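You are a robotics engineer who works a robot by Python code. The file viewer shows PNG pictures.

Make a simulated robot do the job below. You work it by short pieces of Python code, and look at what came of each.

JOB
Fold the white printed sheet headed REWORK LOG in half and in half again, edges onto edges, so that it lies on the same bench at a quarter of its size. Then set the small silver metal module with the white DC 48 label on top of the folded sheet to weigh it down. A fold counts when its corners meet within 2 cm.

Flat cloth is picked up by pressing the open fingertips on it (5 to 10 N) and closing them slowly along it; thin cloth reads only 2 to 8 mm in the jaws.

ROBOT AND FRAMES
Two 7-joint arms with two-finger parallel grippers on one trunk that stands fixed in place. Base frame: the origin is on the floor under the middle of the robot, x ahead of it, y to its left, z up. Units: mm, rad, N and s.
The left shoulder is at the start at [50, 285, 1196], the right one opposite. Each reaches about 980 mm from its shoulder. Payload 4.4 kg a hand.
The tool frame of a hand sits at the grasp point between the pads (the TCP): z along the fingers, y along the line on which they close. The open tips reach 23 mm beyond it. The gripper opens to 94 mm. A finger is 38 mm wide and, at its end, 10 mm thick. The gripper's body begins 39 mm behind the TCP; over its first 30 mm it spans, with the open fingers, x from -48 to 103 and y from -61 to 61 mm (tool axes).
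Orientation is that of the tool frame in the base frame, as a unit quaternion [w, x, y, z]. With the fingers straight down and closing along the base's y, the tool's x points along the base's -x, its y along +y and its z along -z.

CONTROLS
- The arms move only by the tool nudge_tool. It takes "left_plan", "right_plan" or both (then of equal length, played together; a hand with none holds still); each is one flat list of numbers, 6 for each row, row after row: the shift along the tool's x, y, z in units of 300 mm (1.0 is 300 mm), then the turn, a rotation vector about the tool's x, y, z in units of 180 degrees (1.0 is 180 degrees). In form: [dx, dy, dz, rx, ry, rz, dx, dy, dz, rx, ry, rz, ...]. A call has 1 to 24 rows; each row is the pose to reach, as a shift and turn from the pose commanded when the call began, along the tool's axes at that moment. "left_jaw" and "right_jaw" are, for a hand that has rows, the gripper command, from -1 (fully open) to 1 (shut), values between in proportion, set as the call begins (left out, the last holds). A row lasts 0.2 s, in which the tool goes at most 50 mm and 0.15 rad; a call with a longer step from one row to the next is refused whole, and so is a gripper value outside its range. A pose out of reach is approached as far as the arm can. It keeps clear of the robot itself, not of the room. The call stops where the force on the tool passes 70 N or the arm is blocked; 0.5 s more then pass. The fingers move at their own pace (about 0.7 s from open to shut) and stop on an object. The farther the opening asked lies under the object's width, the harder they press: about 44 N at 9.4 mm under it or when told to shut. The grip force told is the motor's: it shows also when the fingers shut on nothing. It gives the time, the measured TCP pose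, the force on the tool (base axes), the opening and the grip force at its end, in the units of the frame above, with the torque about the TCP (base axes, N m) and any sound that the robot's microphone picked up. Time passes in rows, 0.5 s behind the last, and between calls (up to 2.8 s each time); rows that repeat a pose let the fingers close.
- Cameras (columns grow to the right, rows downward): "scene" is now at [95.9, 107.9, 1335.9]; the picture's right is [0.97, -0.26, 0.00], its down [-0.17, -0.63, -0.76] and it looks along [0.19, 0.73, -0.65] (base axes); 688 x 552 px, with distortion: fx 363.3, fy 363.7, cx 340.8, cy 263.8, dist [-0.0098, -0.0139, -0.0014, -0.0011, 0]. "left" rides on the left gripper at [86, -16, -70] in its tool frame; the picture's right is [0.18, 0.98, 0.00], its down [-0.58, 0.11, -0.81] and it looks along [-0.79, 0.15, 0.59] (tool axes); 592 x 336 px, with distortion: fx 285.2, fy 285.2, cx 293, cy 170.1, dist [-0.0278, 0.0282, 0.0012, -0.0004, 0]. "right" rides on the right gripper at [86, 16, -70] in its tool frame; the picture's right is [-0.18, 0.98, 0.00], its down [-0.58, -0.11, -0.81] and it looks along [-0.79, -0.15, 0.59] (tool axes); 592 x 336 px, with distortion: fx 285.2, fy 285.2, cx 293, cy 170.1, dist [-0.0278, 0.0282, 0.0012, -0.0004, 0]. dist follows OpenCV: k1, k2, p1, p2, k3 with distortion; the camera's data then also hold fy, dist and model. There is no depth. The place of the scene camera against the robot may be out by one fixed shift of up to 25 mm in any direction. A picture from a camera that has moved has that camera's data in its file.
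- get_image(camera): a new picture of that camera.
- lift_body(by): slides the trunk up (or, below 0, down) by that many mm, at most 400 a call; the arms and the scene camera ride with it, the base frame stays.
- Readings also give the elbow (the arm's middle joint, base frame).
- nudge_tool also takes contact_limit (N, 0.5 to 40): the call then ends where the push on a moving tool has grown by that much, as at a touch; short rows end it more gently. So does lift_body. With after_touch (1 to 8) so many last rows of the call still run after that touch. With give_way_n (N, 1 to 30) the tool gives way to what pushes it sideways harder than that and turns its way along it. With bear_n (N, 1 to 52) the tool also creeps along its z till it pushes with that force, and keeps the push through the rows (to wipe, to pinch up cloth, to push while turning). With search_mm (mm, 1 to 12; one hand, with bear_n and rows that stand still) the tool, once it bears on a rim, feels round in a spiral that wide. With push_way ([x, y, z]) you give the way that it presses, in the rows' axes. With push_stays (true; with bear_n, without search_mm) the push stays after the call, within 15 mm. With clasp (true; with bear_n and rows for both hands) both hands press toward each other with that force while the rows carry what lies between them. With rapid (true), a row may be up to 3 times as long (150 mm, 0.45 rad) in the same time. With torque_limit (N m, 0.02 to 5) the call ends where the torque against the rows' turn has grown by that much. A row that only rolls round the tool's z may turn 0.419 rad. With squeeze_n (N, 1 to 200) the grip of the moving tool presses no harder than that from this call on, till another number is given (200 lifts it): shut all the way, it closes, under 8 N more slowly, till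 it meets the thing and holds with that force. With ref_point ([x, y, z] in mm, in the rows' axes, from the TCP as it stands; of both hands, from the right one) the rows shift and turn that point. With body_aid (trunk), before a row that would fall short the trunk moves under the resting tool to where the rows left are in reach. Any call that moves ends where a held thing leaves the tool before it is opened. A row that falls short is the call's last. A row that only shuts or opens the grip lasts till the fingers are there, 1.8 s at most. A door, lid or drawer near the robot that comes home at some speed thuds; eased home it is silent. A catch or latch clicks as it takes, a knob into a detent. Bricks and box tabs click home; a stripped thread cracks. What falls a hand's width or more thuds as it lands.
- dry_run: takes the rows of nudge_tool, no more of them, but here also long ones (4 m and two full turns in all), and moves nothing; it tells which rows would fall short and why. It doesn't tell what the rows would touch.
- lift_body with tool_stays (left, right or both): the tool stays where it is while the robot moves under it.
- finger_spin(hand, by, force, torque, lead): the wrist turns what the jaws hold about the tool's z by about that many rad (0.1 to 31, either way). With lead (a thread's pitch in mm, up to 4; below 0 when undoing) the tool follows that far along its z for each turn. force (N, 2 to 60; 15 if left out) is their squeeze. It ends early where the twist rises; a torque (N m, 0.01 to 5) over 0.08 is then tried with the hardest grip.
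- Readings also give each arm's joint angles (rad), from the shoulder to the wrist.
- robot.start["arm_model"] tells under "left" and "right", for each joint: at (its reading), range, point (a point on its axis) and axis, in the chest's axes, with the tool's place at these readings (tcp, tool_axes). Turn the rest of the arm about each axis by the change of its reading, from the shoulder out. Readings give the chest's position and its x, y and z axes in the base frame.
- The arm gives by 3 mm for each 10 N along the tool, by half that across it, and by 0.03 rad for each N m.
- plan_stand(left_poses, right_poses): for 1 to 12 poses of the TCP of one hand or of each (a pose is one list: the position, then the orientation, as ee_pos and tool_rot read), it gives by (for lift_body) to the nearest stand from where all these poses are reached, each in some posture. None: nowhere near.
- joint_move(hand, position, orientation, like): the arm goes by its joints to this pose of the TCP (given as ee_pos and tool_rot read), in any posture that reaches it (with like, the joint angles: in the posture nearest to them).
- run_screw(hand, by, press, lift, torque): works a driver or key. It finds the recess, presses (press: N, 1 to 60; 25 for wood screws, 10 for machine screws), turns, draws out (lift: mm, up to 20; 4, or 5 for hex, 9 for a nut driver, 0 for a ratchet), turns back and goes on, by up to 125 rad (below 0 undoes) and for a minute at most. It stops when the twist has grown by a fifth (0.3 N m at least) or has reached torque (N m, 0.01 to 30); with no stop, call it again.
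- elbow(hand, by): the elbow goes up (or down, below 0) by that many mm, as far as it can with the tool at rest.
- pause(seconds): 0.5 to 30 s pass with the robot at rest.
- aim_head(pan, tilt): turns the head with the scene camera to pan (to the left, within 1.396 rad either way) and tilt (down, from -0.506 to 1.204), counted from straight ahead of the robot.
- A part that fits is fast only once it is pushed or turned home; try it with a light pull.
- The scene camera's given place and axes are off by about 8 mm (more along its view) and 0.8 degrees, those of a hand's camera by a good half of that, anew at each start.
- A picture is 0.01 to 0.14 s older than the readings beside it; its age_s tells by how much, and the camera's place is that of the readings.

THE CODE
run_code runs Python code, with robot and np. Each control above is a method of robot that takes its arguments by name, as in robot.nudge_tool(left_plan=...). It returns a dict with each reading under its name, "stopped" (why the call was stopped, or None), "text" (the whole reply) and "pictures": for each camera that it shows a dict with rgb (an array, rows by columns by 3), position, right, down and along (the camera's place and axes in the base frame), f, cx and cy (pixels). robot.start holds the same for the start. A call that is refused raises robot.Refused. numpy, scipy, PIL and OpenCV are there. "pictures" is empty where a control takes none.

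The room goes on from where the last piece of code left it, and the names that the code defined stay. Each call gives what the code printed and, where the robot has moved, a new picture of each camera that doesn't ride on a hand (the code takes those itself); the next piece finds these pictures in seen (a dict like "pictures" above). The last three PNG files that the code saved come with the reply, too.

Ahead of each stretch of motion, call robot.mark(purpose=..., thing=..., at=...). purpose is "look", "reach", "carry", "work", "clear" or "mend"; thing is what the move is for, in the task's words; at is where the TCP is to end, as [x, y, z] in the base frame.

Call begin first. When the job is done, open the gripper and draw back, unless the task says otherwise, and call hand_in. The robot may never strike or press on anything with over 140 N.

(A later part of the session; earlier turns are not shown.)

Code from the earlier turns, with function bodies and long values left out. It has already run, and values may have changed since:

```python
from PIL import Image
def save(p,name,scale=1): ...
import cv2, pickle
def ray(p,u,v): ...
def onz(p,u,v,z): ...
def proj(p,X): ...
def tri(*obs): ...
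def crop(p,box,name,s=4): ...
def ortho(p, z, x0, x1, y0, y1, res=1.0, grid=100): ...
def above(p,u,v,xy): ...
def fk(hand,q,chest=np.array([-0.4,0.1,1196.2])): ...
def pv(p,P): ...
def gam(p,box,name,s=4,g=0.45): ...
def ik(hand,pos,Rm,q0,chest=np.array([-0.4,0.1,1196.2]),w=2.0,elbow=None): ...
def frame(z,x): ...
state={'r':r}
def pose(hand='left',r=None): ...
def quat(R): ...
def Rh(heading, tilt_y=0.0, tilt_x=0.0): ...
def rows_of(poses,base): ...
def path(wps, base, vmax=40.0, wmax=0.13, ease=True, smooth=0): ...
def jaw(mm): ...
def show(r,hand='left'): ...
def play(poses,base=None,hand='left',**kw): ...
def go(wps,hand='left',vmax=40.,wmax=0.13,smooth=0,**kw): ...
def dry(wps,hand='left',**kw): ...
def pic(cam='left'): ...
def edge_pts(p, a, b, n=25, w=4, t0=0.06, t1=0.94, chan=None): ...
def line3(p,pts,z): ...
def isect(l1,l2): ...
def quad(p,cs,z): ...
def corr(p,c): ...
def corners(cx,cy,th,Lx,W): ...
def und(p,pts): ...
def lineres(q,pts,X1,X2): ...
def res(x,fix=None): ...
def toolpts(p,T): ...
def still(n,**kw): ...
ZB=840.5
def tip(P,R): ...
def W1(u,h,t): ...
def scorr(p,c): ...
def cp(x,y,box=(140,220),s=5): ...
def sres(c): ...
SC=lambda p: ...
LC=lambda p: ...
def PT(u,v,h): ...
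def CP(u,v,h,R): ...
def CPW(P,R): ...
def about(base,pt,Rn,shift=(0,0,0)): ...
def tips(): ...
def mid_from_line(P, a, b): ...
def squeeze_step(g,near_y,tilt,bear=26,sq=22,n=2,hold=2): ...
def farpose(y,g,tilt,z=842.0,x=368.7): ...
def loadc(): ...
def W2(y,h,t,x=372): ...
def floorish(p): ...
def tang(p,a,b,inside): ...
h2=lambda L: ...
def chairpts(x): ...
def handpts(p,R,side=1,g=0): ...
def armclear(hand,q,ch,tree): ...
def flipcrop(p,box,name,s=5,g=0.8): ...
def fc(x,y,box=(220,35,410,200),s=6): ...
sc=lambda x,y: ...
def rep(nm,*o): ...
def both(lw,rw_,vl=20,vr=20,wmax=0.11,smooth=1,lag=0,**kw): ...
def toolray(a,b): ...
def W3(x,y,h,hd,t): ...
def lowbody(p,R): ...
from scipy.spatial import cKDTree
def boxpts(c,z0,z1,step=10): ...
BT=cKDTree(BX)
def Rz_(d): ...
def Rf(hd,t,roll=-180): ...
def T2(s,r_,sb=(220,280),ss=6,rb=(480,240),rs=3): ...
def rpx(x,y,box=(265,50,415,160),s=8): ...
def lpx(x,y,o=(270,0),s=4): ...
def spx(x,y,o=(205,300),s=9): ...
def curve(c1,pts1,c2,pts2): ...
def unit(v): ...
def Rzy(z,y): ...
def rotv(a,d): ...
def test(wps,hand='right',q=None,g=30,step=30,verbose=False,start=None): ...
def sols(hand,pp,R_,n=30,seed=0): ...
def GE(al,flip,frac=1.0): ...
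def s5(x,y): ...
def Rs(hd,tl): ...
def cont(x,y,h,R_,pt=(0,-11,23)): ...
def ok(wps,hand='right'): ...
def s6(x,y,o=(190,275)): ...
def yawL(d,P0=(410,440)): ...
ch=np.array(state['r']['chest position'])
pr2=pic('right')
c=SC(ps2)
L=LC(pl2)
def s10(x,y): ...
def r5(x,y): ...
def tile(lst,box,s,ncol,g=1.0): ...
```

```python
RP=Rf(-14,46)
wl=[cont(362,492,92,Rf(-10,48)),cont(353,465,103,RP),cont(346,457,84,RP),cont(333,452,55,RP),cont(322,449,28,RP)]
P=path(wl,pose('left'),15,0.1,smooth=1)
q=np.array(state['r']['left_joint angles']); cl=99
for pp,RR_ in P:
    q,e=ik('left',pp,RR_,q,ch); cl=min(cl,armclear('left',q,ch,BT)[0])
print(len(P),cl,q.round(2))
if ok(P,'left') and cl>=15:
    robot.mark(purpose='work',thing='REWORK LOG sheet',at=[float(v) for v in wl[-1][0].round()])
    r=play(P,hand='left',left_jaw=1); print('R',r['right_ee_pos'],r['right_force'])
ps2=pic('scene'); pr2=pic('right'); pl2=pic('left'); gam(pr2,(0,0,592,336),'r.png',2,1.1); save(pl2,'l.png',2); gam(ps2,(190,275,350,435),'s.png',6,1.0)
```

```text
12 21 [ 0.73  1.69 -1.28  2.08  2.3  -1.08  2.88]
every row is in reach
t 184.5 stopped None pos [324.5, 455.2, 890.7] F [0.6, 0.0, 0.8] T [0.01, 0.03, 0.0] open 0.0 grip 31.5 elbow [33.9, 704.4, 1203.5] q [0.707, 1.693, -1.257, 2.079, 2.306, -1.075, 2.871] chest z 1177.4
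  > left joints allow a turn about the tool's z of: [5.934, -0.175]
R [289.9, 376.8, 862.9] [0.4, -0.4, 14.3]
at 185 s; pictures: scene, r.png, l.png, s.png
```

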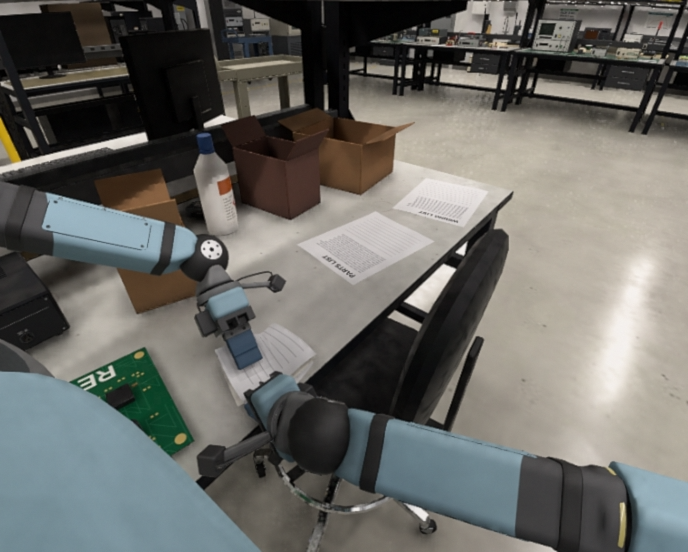

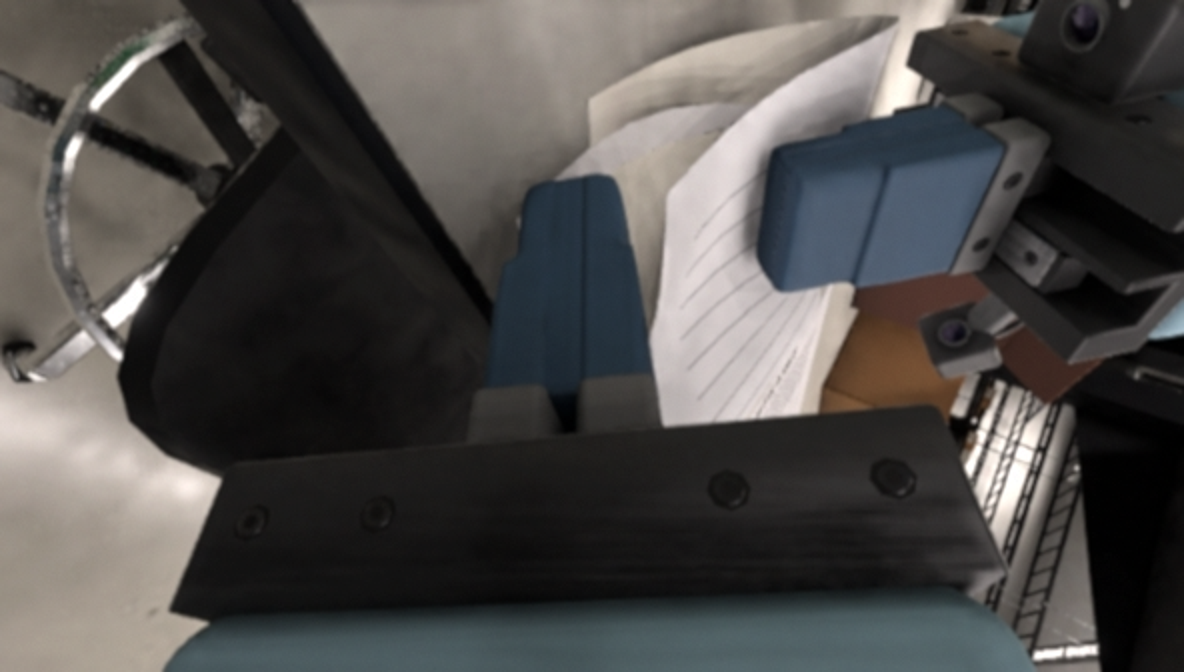

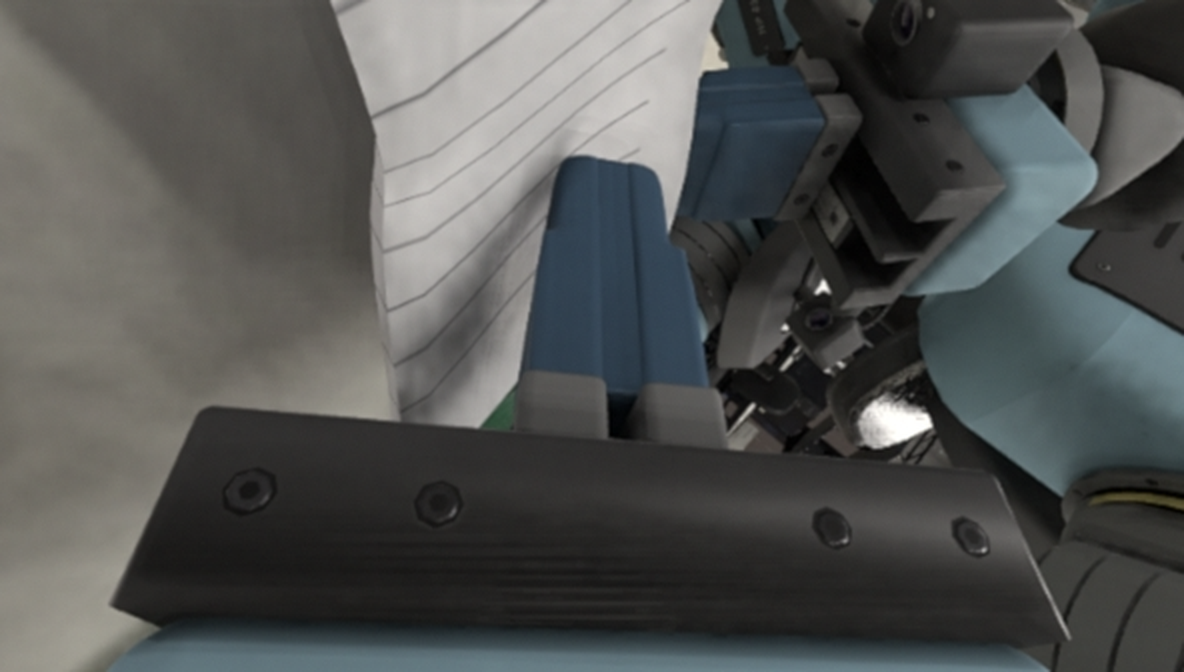

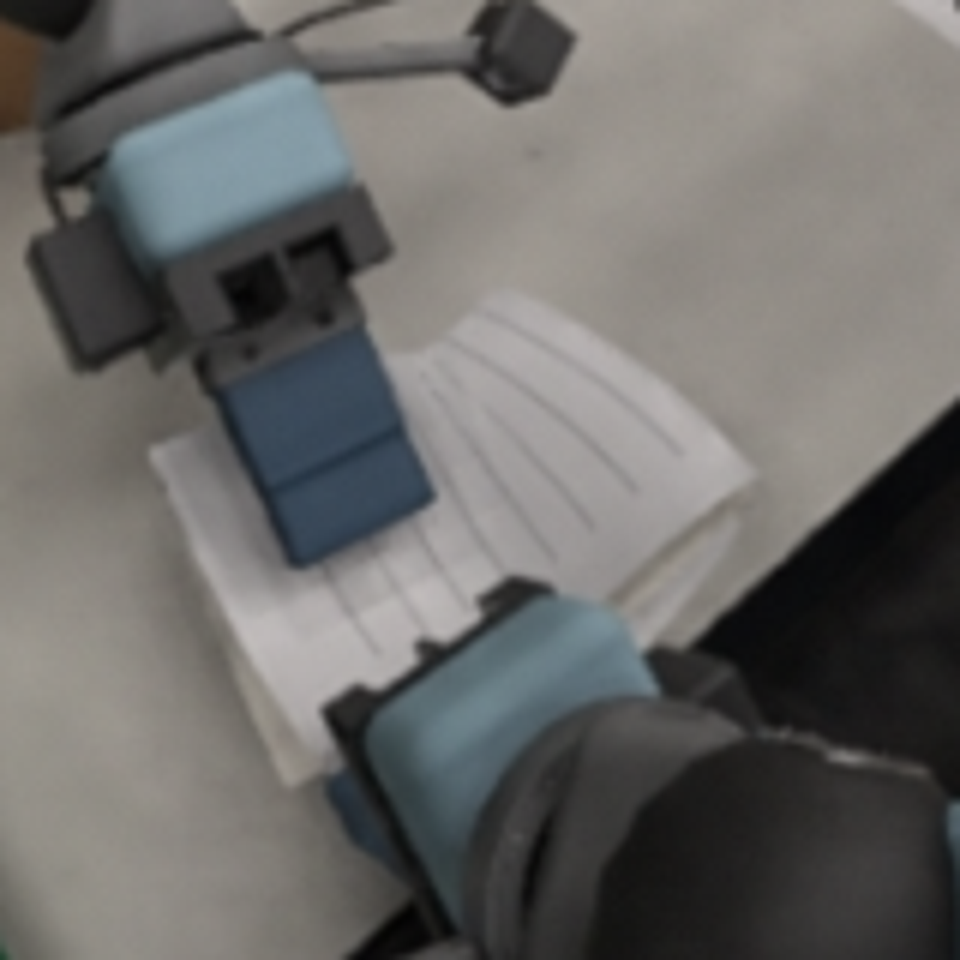

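```python
c=SC(ps2); L=LC(pl2)
print('ridge end',tri((c,*s6(150,450)),(pr2,447.5,8.5)))
print('vertex',tri((c,*s6(512,290)),(pr2,428,156)))
print('A corner',tri((c,*s6(297,752)),(pr2,333,96)))
print('upper hinge end',onz(c,*s6(757,472),865))
print('ridge'); rid=curve(L,[(168,5),(178,35),(187,65),(186,90),(185,115),(190,150),(196,180),(200,205)],c,[s6(*a) for a in [(512,290),(485,298),(455,325),(420,355),(390,355),(300,395),(215,425),(150,450)]])
gam(ps2,(205,315,325,415),'s.png',10,1.6); gam(pl2,(150,0,370,230),'l.png',4,1.5)
```

```text
ridge end (array([301.17, 502.61, 879.63]), [array([ 1.3, -0.1]), array([ 2.2, -4.1])])
vertex (array([393.44, 465.17, 894.72]), [array([-1.3, -0.5]), array([-2.3,  2.2])])
A corner (array([271.9 , 400.33, 871.13]), [array([2., 1.]), array([ 6.6, -6.8])])
upper hinge end [408.44 383.12 865.  ]
ridge
   [390. 478. 880.] 0.2 1.41
   [384. 478. 879.] 0.2 1.97
   [376. 478. 878.] 0.1 2.6
   [369. 480. 877.] 0.1 3.31
   [364. 483. 879.] 0.5 4.01
   [351. 487. 879.] 0.4 4.5
   [337. 490. 879.] 0.2 5.07
   [323. 494. 881.] 0.1 5.66
at 185 s; pictures: s.png, l.png
```

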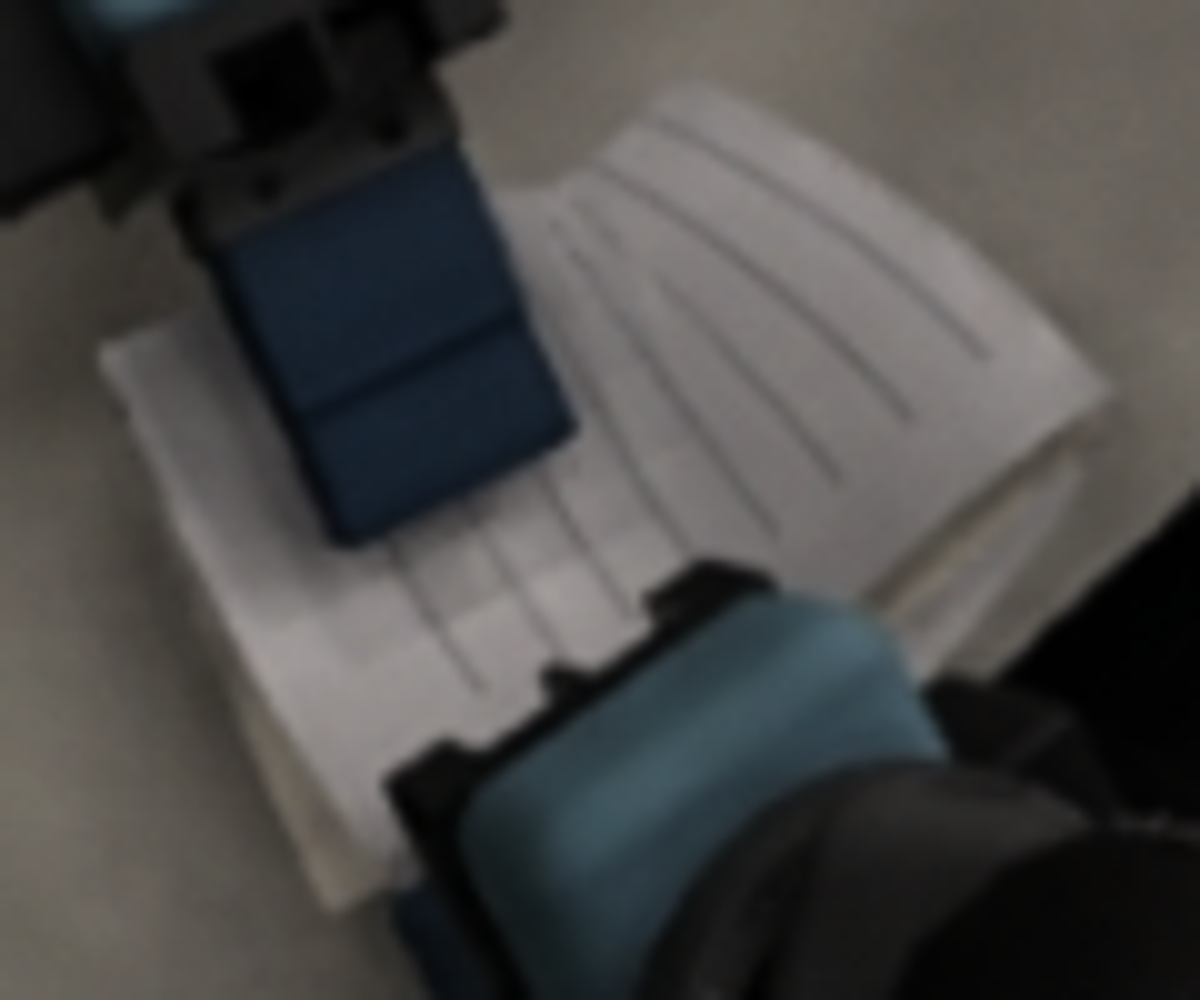

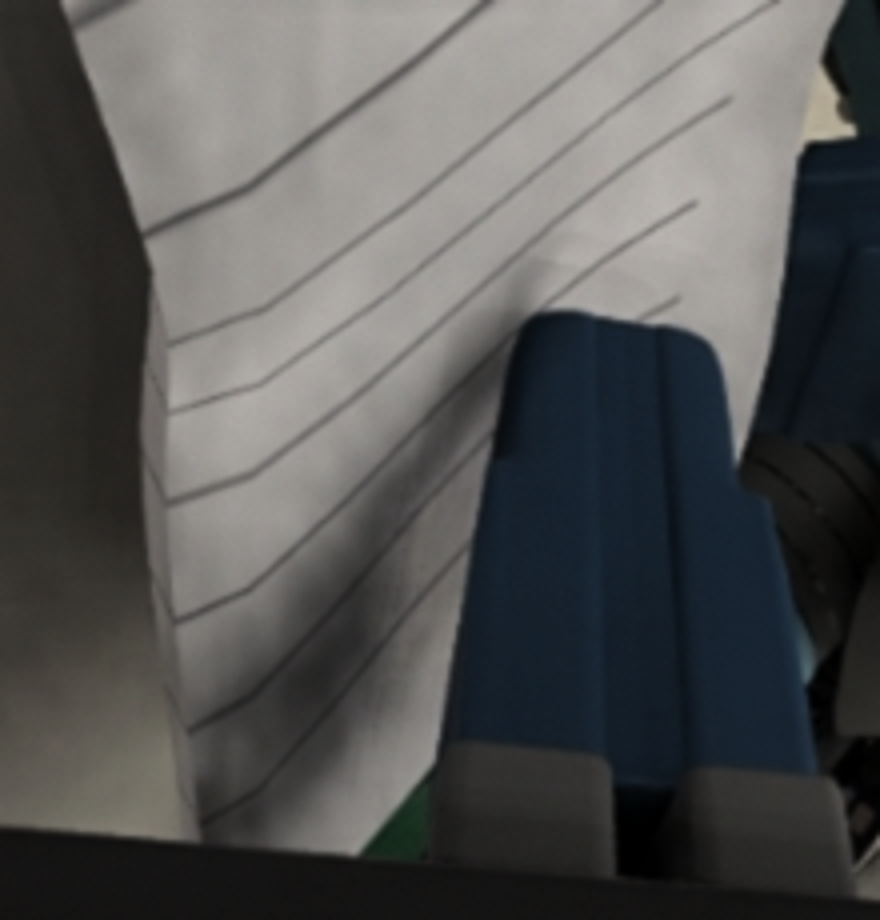

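```python
def cuboid(x,y,z,st=8):
    g=[np.linspace(a,b,max(2,int(abs(b-a)/st)+1)) for a,b in (x,y,z)]
    return np.array(np.meshgrid(*g)).reshape(3,-1).T
def handcloud(hand,p,R,g=0):
    s=1 if hand=='right' else -1; yb=max(54,g/2+14)
    T=[cuboid((-19,19),(g/2,g/2+11),(0,23)),cuboid((-19,19),(-g/2-11,-g/2),(0,23)),cuboid((-19,19),(g/2,g/2+16),(-39,0)),cuboid((-19,19),(-g/2-16,-g/2),(-39,0)),
       cuboid((-27,27),(-yb,yb),(-95,-39)),cuboid((-48,-25),(-22,22),(-80,-39)),cuboid((68,106),(s*16-18,s*16+18),(-98,-52)),cuboid((25,80),(s*10-12,s*10+12),(-125,-80)),cuboid((-36,36),(-36,36),(-200,-95))]
    return p+np.vstack(T)@R.T
def gap(pl_,Rl_,gl=0,pr_=None,Rr_=None,gr=0):
    if pr_ is None: pr_,Rr_=pose('right')
    return cKDTree(handcloud('right',pr_,Rr_,gr)).query(handcloud('left',pl_,Rl_,gl))[0].min()
def tipc(x,y,h,R_): return tip([x,y,ZB+h],R_)
wl=[tipc(334,453,45,Rf(-10,42,-150)),tipc(352,468,40,Rf(-4,24,-115)),tipc(363,476,25,Rh(93))]
P=path(wl,pose('left'),12,0.125,smooth=1); print(len(P)); ok(P,'left')
q=np.array(state['r']['left_joint angles'])
for pp,RR_ in P[::2]+[tipc(364,478,0,Rh(93))]:
    q,e=ik('left',pp,RR_,q,ch); hc=handcloud('left',pp,RR_); print(pp.round(),round(e,1),q.round(2),'box',armclear('left',q,ch,BT)[0],'gap',gap(pp,RR_).round(),'low',(hc[:,2].min()-ZB).round())
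```

```text
15
every row is in reach
[326. 457. 893.] 0.0 [ 0.71  1.69 -1.26  2.08  2.3  -1.07  2.82] box 81 gap 43.0 low 27.0
[332. 463. 898.] 0.0 [ 0.73  1.7  -1.25  2.08  2.27 -1.07  2.62] box 80 gap 52.0 low 30.0
[338. 469. 902.] 0.0 [ 0.75  1.71 -1.25  2.09  2.22 -1.06  2.43] box 81 gap 60.0 low 31.0
[344. 472. 902.] 0.0 [ 0.76  1.71 -1.22  2.11  2.07 -1.05  2.35] box 90 gap 64.0 low 31.0
[350. 476. 902.] 0.0 [ 0.77  1.71 -1.21  2.15  1.92 -1.04  2.27] box 101 gap 67.0 low 31.0
[355. 477. 898.] 0.0 [ 0.77  1.68 -1.18  2.18  1.71 -1.08  2.27] box 113 gap 67.0 low 29.0
[360. 476. 892.] 0.0 [ 0.77  1.63 -1.17  2.23  1.48 -1.18  2.31] box 122 gap 64.0 low 26.0
[363. 476. 888.] 0.0 [ 0.77  1.6  -1.16  2.25  1.33 -1.26  2.32] box 125 gap 51.0 low 25.0
[364. 478. 864.] 0.0 [ 0.74  1.57 -1.19  2.22  1.29 -1.22  2.33] box 116 gap 39.0 low 0.0
at 185 s; pictures: scene
```

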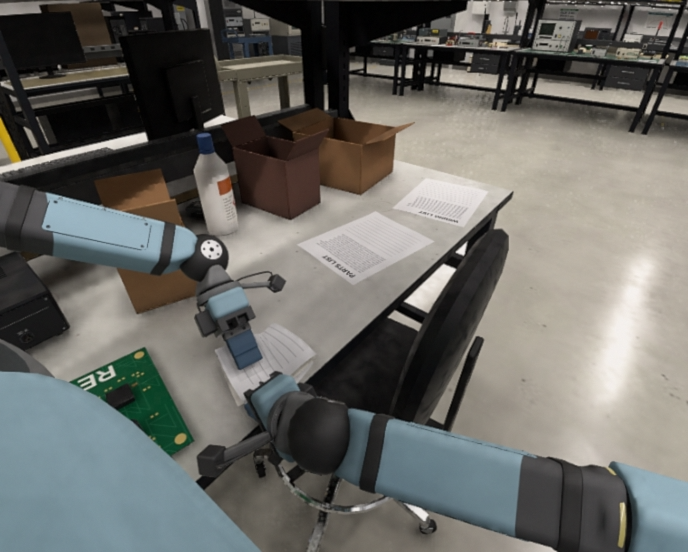

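```python
robot.mark(purpose='work',thing='REWORK LOG sheet',at=[363,476,888])
b0=pose('left')
r=play(P[:10],b0,'left')
r=play(P[10:],P[9],'left',left_jaw=jaw(44)); print('R',r['right_ee_pos'],r['right_force'])
ps2=pic('scene'); pr2=pic('right'); pl2=pic('left'); gam(pr2,(0,0,592,336),'r.png',2,1.1); save(pl2,'l.png',2); gam(ps2,(190,275,350,435),'s.png',6,1.0)
```

```text
t 187.0 stopped None pos [352.0, 478.5, 901.5] F [0.5, -0.4, 0.3] T [0.02, 0.03, -0.02] open 0.0 grip 31.4 elbow [30.9, 702.8, 1209.9] q [0.747, 1.71, -1.175, 2.168, 1.84, -1.028, 2.238] chest z 1177.4
  > left joints allow a turn about the tool's z of: [5.236, -0.698]
t 188.7 stopped None pos [362.5, 477.3, 889.3] F [-0.6, 1.1, 0.4] T [0.02, 0.01, 0.01] open 43.7 grip 0.1 elbow [58.1, 706.2, 1179.8] q [0.724, 1.602, -1.114, 2.255, 1.337, -1.257, 2.321] chest z 1177.4
  > left joints allow a turn about the tool's z of: [5.236, -0.524]
R [290.0, 376.9, 862.8] [1.2, -0.3, 13.8]
at 190 s; pictures: scene, r.png, l.png, s.png
```

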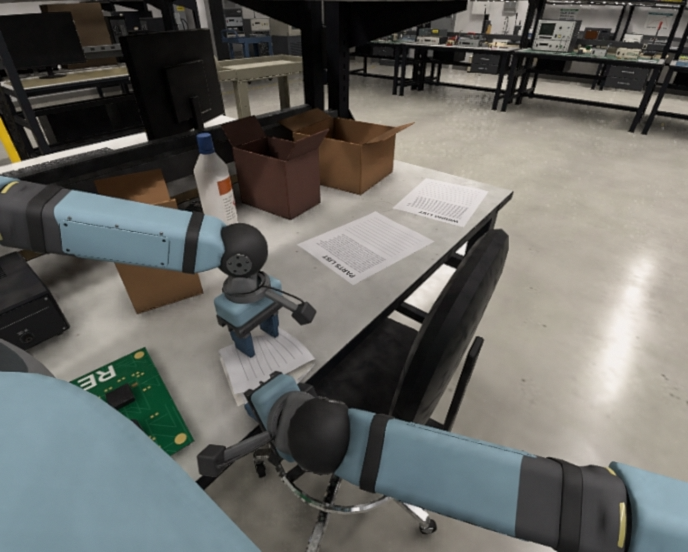

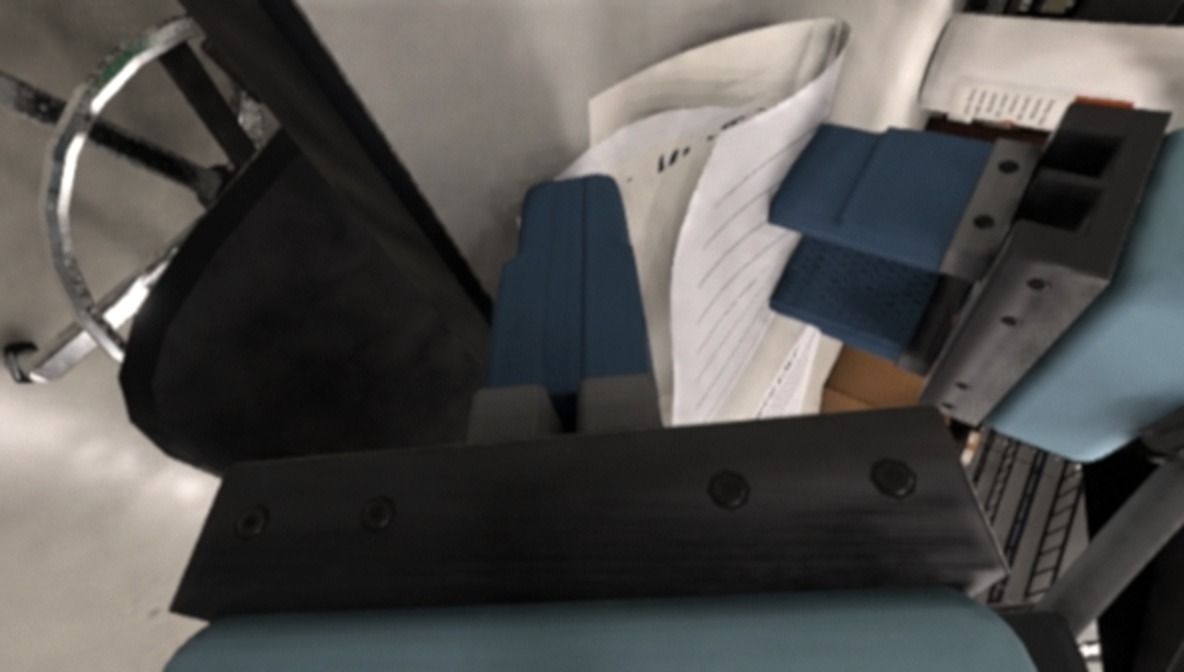

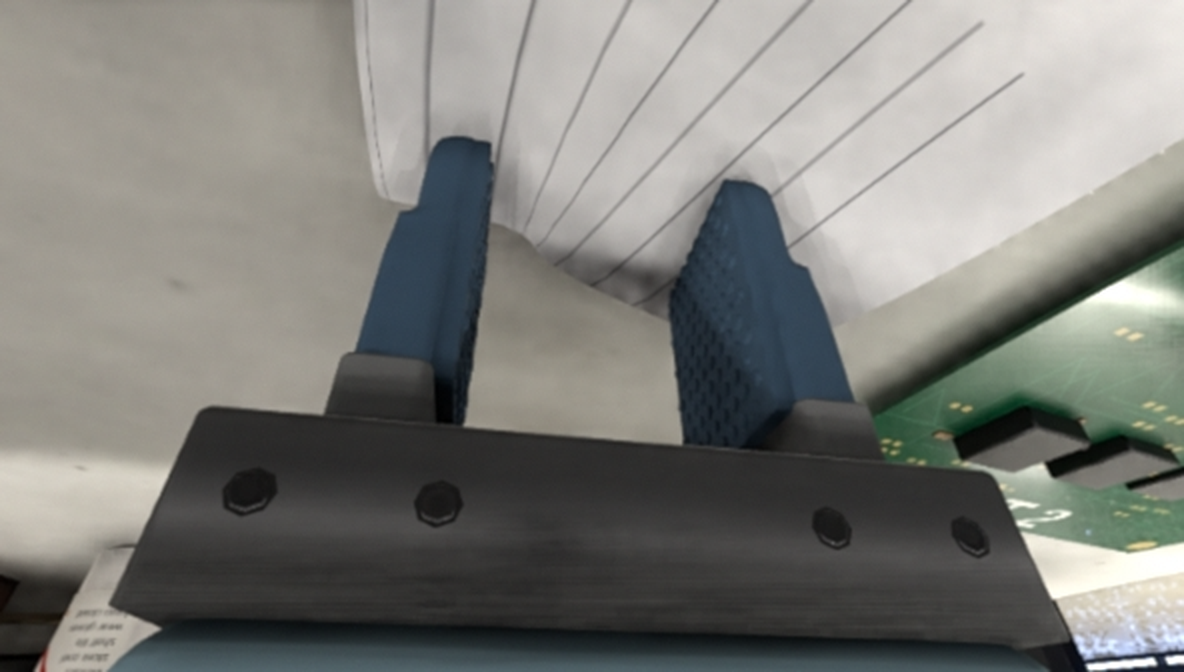

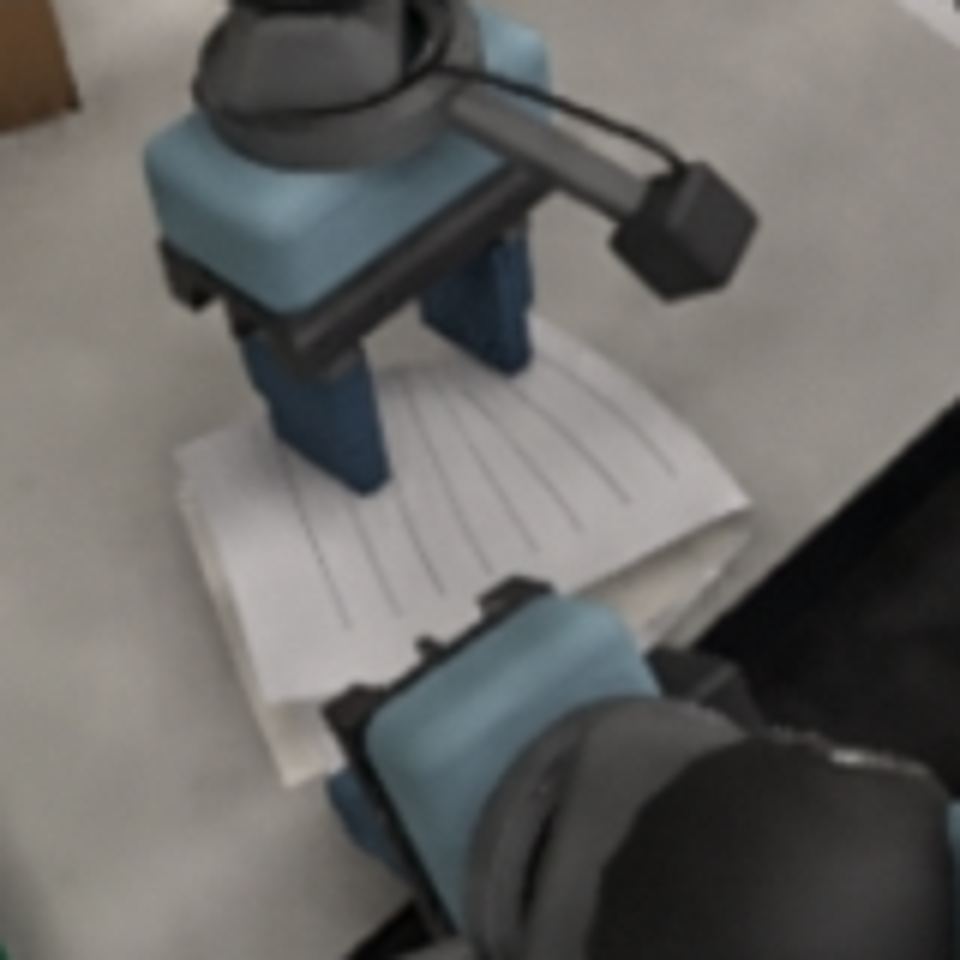

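```python
robot.mark(purpose='work',thing='REWORK LOG sheet',at=[353,478,865])
RV=Rh(93)
r=go([tipc(363,480,4,RV)],'left',vmax=6)
pl3=pic('left')
def spread(g,dx,dy=0,n=3,F=22):
    p,R=pose('left'); P=[(p+np.array([dx,dy,0])*min(1,(i+1)/2),R) for i in range(n)]
    r=play(P,hand='left',left_jaw=jaw(g),bear_n=F); print('   R',r['right_ee_pos'],r['right_force']); return r
r=robot.nudge_tool(left_plan=[0.]*6*3,bear_n=22); state['r']=r; show(r)
pl4=pic('left')
r=spread(54,-5,-1); r=spread(64,-5,-1)
ps2=pic('scene'); pr2=pic('right'); pl2=pic('left'); gam(pr2,(0,0,592,336),'r.png',2,1.1); gam(ps2,(190,275,350,435),'s.png',6,1.0)
Image.fromarray(np.vstack([pl4['rgb'][:200],pl2['rgb'][:200]])).resize((1184,800),Image.BICUBIC).save('l.png')
```

```text
t 191.1 stopped None pos [363.4, 478.4, 869.2] F [0.6, 0.2, 3.1] T [-0.04, -0.09, 0.02] open 44.1 grip 0.8 elbow [64.7, 705.5, 1172.3] q [0.696, 1.585, -1.136, 2.232, 1.299, -1.216, 2.316] chest z 1175.8
  > left joints allow a turn about the tool's z of: [5.236, -0.524]
t 192.1 stopped None pos [363.8, 479.2, 863.3] F [-1.1, 1.3, 18.1] T [-0.3, 0.04, -0.02] open 43.8 grip 0.1 elbow [65.9, 705.4, 1170.2] q [0.688, 1.581, -1.14, 2.224, 1.293, -1.203, 2.313] chest z 1176.4
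  > left joints allow a turn about the tool's z of: [5.236, -0.698]
t 193.0 stopped None pos [360.5, 479.0, 865.1] F [7.9, 2.5, 21.5] T [-0.34, 0.03, 0.14] open 52.6 grip 0.1 elbow [63.4, 706.1, 1171.6] q [0.684, 1.587, -1.141, 2.231, 1.292, -1.197, 2.32] chest z 1176.2
  > left joints allow a turn about the tool's z of: [5.236, -0.524]
   R [289.7, 376.8, 860.7] [-0.8, -0.4, 13.0]
t 193.8 stopped None pos [355.5, 477.4, 864.9] F [10.9, 3.6, 22.2] T [-0.32, 0.15, 0.32] open 63.1 grip 0.2 elbow [61.5, 705.9, 1177.5] q [0.679, 1.597, -1.145, 2.239, 1.288, -1.189, 2.334] chest z 1176.3
  > left joints allow a turn about the tool's z of: [5.236, -0.524]
   R [287.5, 375.1, 860.2] [-4.0, -2.8, 15.3]
at 194 s; pictures: scene, r.png, s.png, l.png
```

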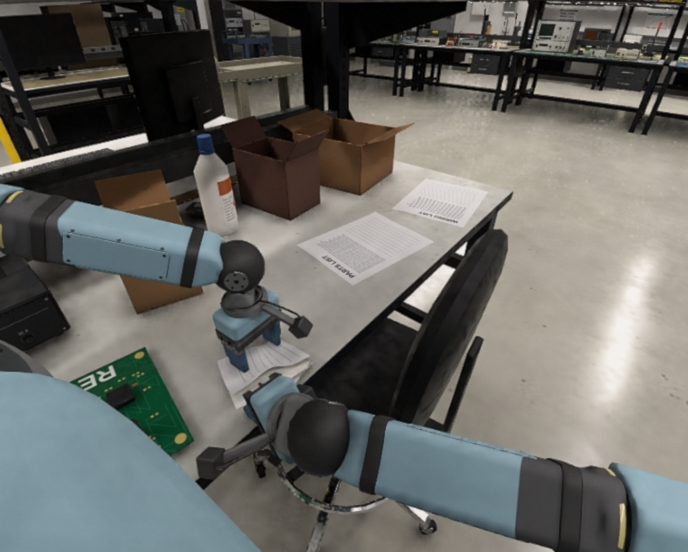

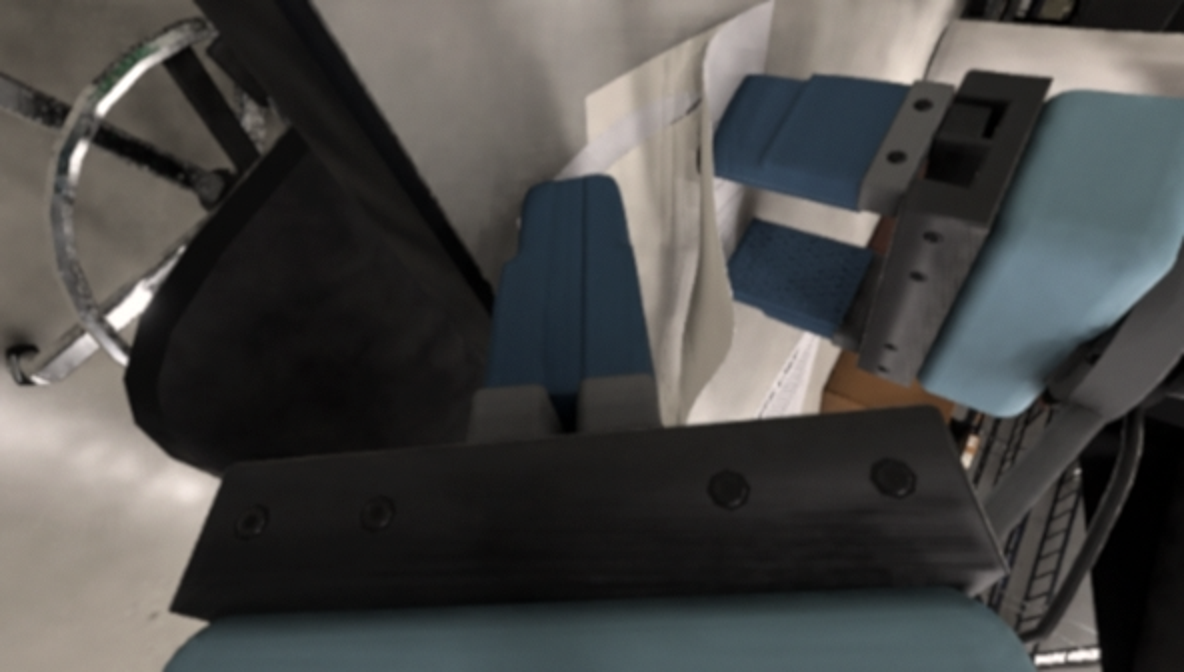

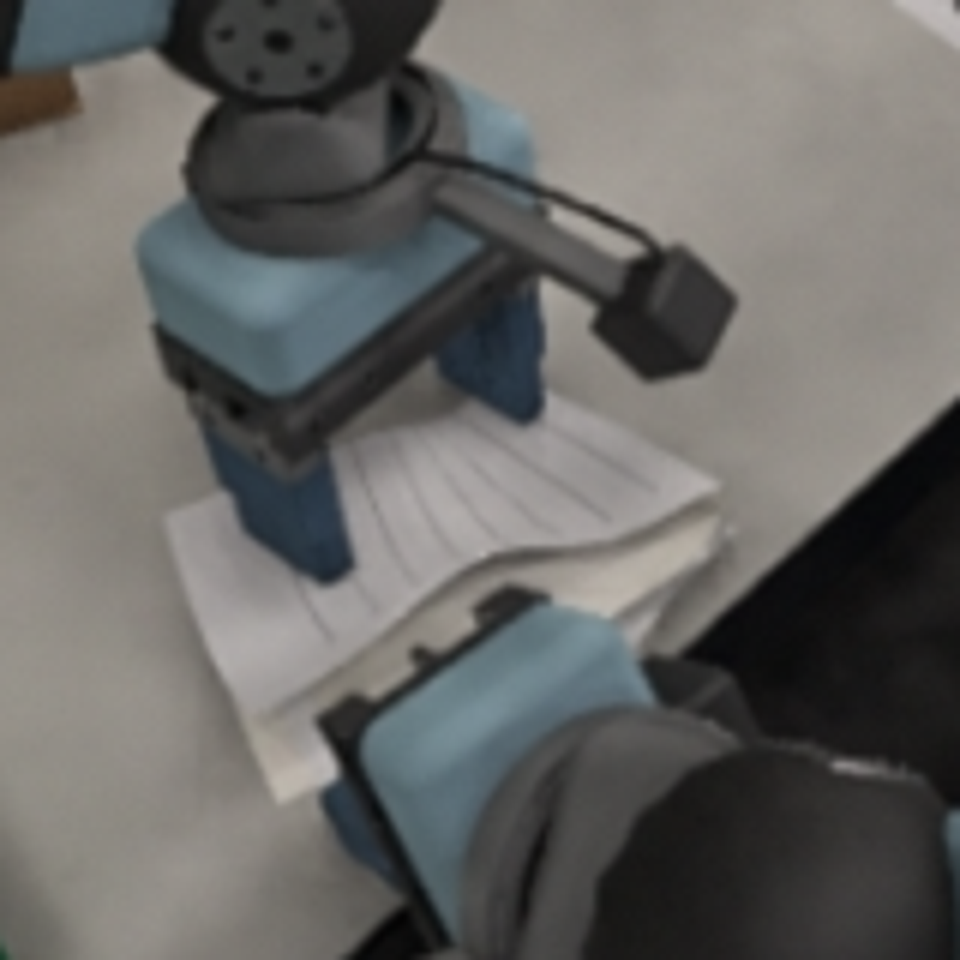

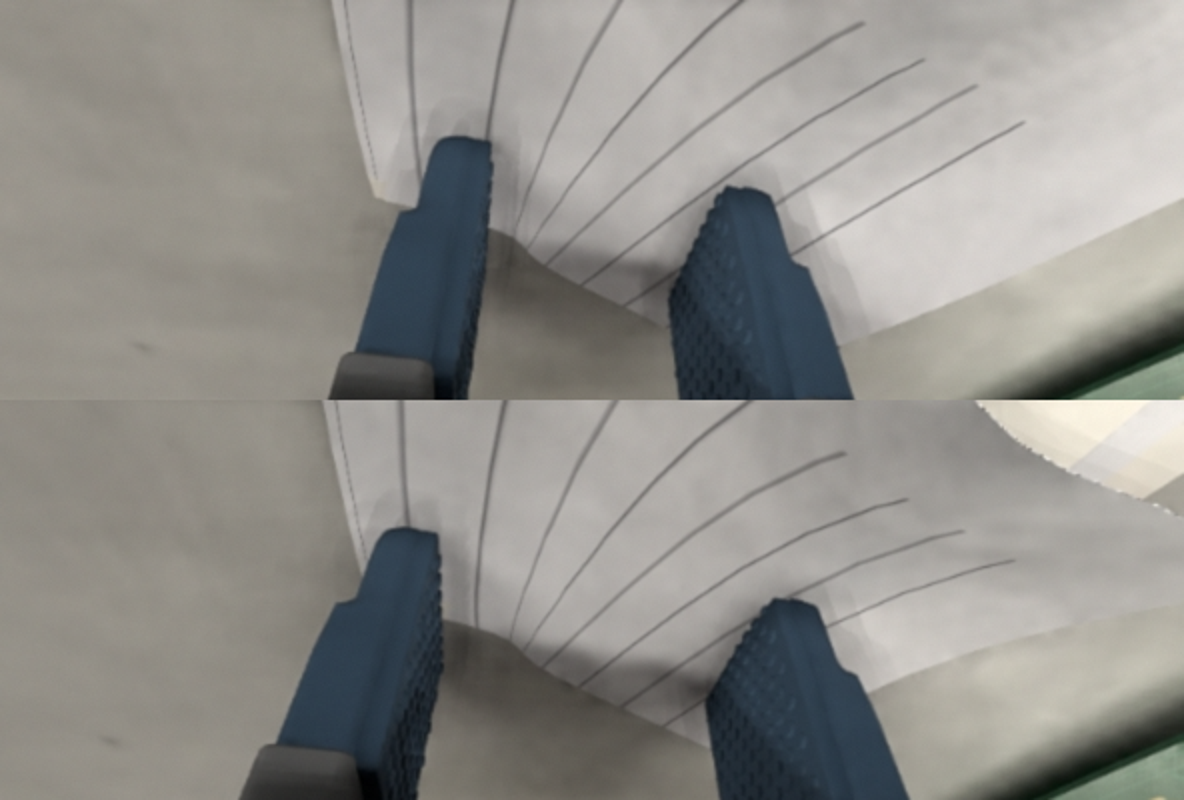

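```python
robot.mark(purpose='mend',thing='REWORK LOG sheet',at=[357,478,864])
p,R=pose('left')
r=play([(p+[3,0,0],R),(p+[5,1,0],R)]+[(p+[5,1,0],R)]*3,hand='left',bear_n=48); print('   R',r['right_ee_pos'],r['right_force'])
pl4=pic('left')
r=spread(74,0,0,n=3,F=48)
ps2=pic('scene'); pr2=pic('right'); pl2=pic('left'); gam(pr2,(0,0,592,336),'r.png',2,1.1); gam(ps2,(190,275,350,435),'s.png',6,1.0)
Image.fromarray(np.vstack([pl4['rgb'][:200],pl2['rgb'][:200]])).resize((1184,800),Image.BICUBIC).save('l.png')
```

```text
t 195.0 stopped None pos [357.2, 477.4, 865.6] F [-0.2, 6.3, 46.4] T [-0.53, 0.43, 0.18] open 62.8 grip 0.0 elbow [65.2, 703.7, 1173.9] q [0.679, 1.588, -1.141, 2.227, 1.3, -1.192, 2.32] chest z 1176.2
  > left joints allow a turn about the tool's z of: [5.236, -0.524]
   R [287.3, 375.2, 860.3] [-0.9, -1.8, 15.6]
t 196.1 stopped None pos [360.1, 476.9, 864.2] F [8.0, 6.1, 48.4] T [-0.59, 0.6, 0.15] open 71.5 grip 0.0 elbow [66.8, 705.4, 1170.6] q [0.681, 1.583, -1.138, 2.222, 1.302, -1.199, 2.314] chest z 1176.5
  > left joints allow a turn about the tool's z of: [5.236, -0.524]
   R [286.5, 376.5, 862.2] [-2.6, -1.5, 14.8]
at 196 s; pictures: scene, r.png, s.png, l.png
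```

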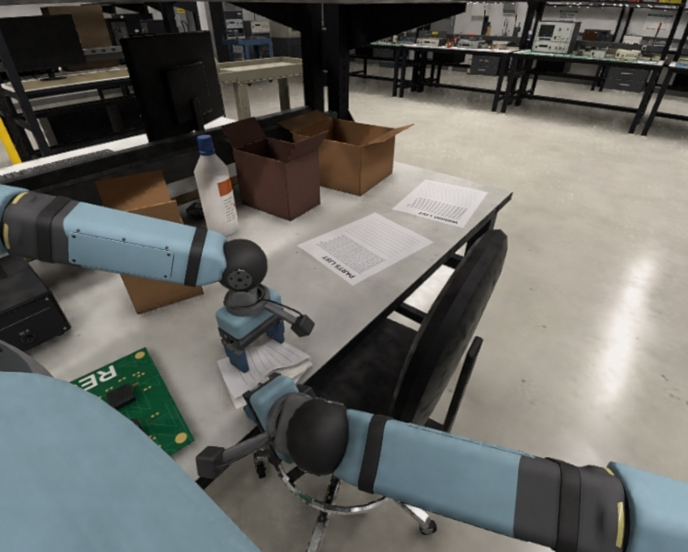

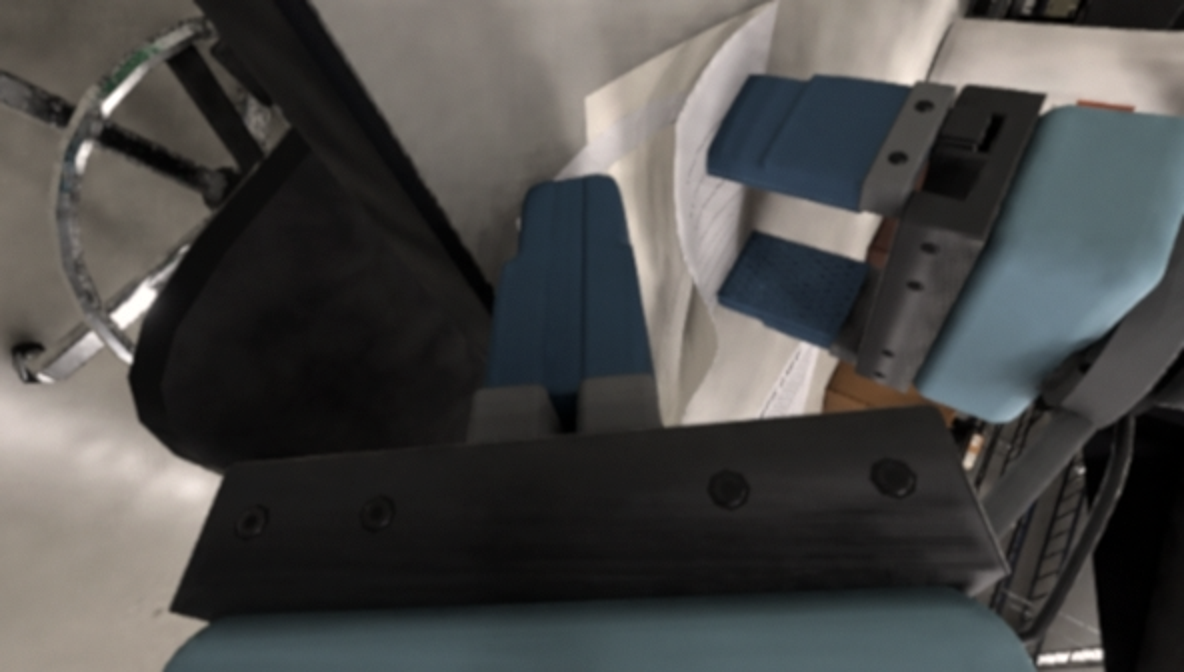

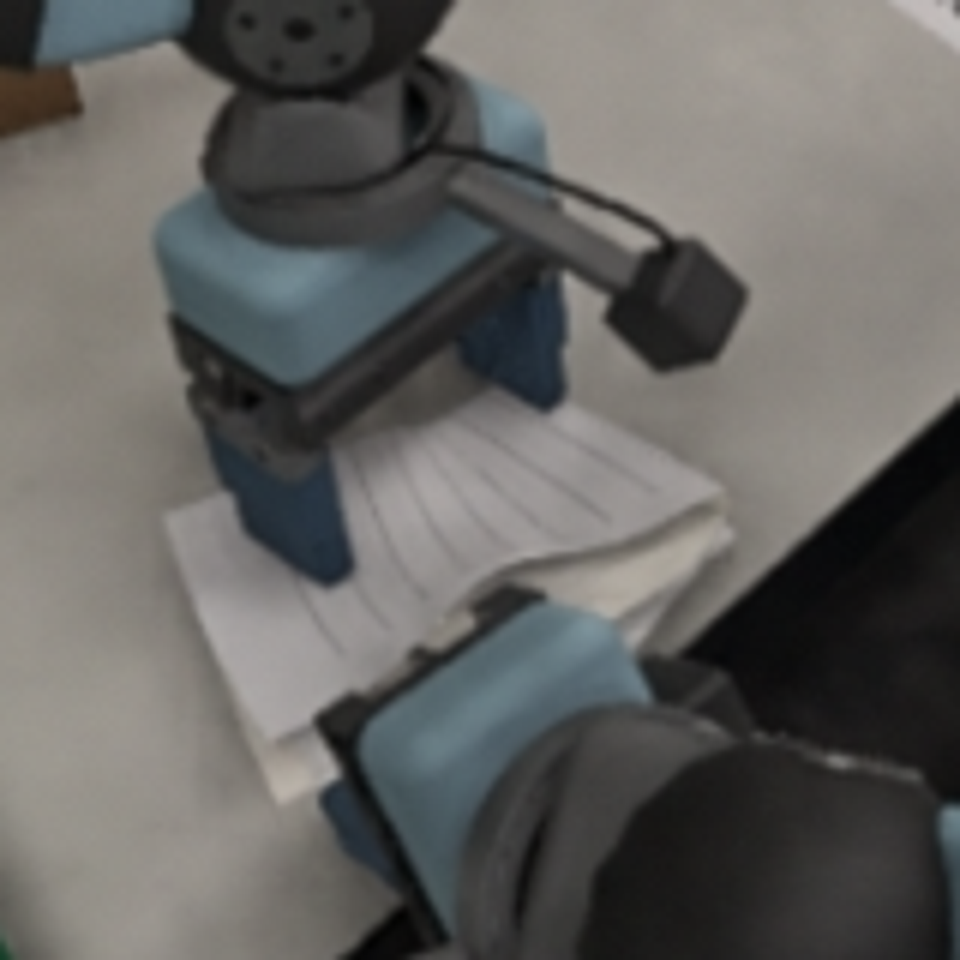

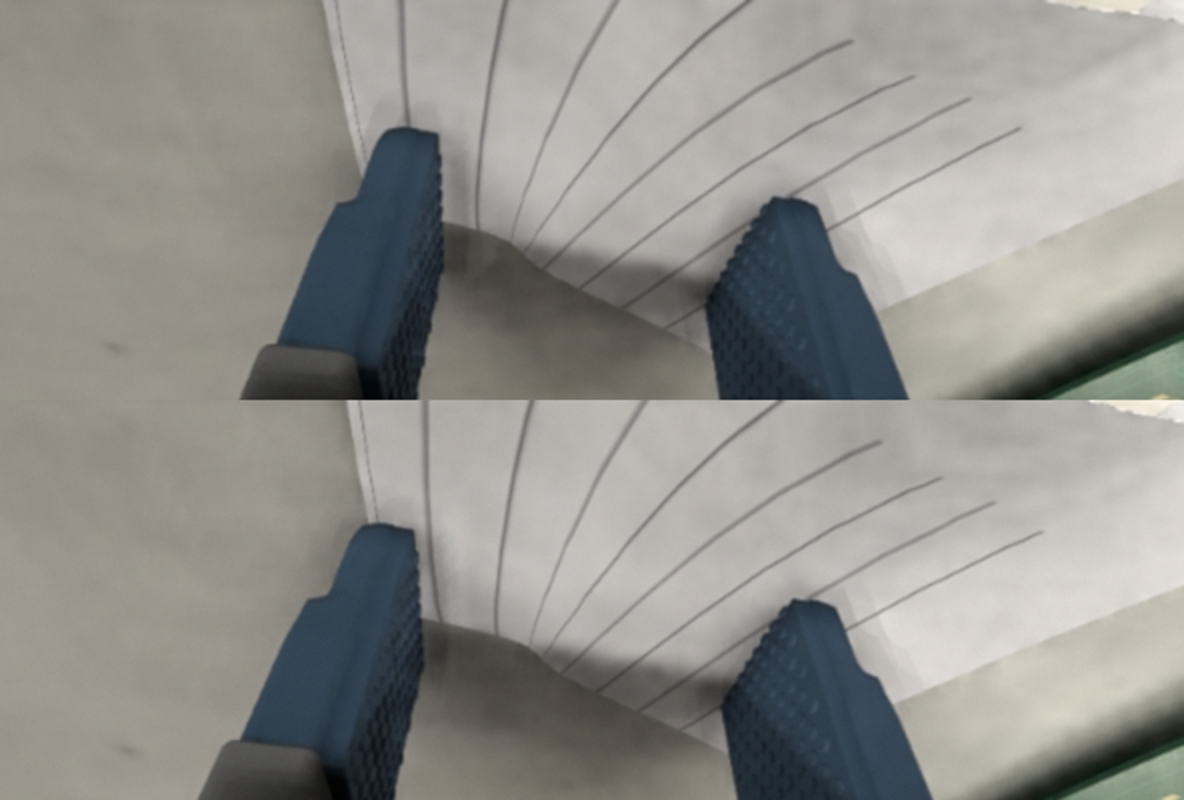

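```python
L=LC(pl2); c=SC(ps2)
im=ortho(L,842.5,250,430,400,540,0.2,10); Image.fromarray(im).save('l.png')
im=ortho(pr2,842.5,240,420,370,540,0.2,10); Image.fromarray(im).save('r.png')
print("A'",onz(c,*s6(280,803),842).round(1),onz(pr2,292.5,49,842).round(1),'ridge end',onz(c,*s6(163,517),842).round(1),onz(pr2,388,1,842).round(1),'hinge low',onz(c,*s6(738,532),842).round(1))
p,R=pose('left'); g=state['r']['left_opening']
for s in (-1,1): print([ (p+R@[x,s*y,23]).round()[:2].tolist() for x in (-19,19) for y in (g/2,g/2+10)])
```

```text
A' [267.7 414.8 842. ] [266.4 410.6 842. ] ridge end [301.7 515.  842. ] [301.2 504.1 842. ] hinge low [403.2 386.3 842. ]
[[395.0, 498.0], [405.0, 498.0], [397.0, 460.0], [407.0, 460.0]]
[[323.0, 494.0], [313.0, 493.0], [325.0, 456.0], [315.0, 455.0]]
at 196 s; pictures: l.png, r.png
```

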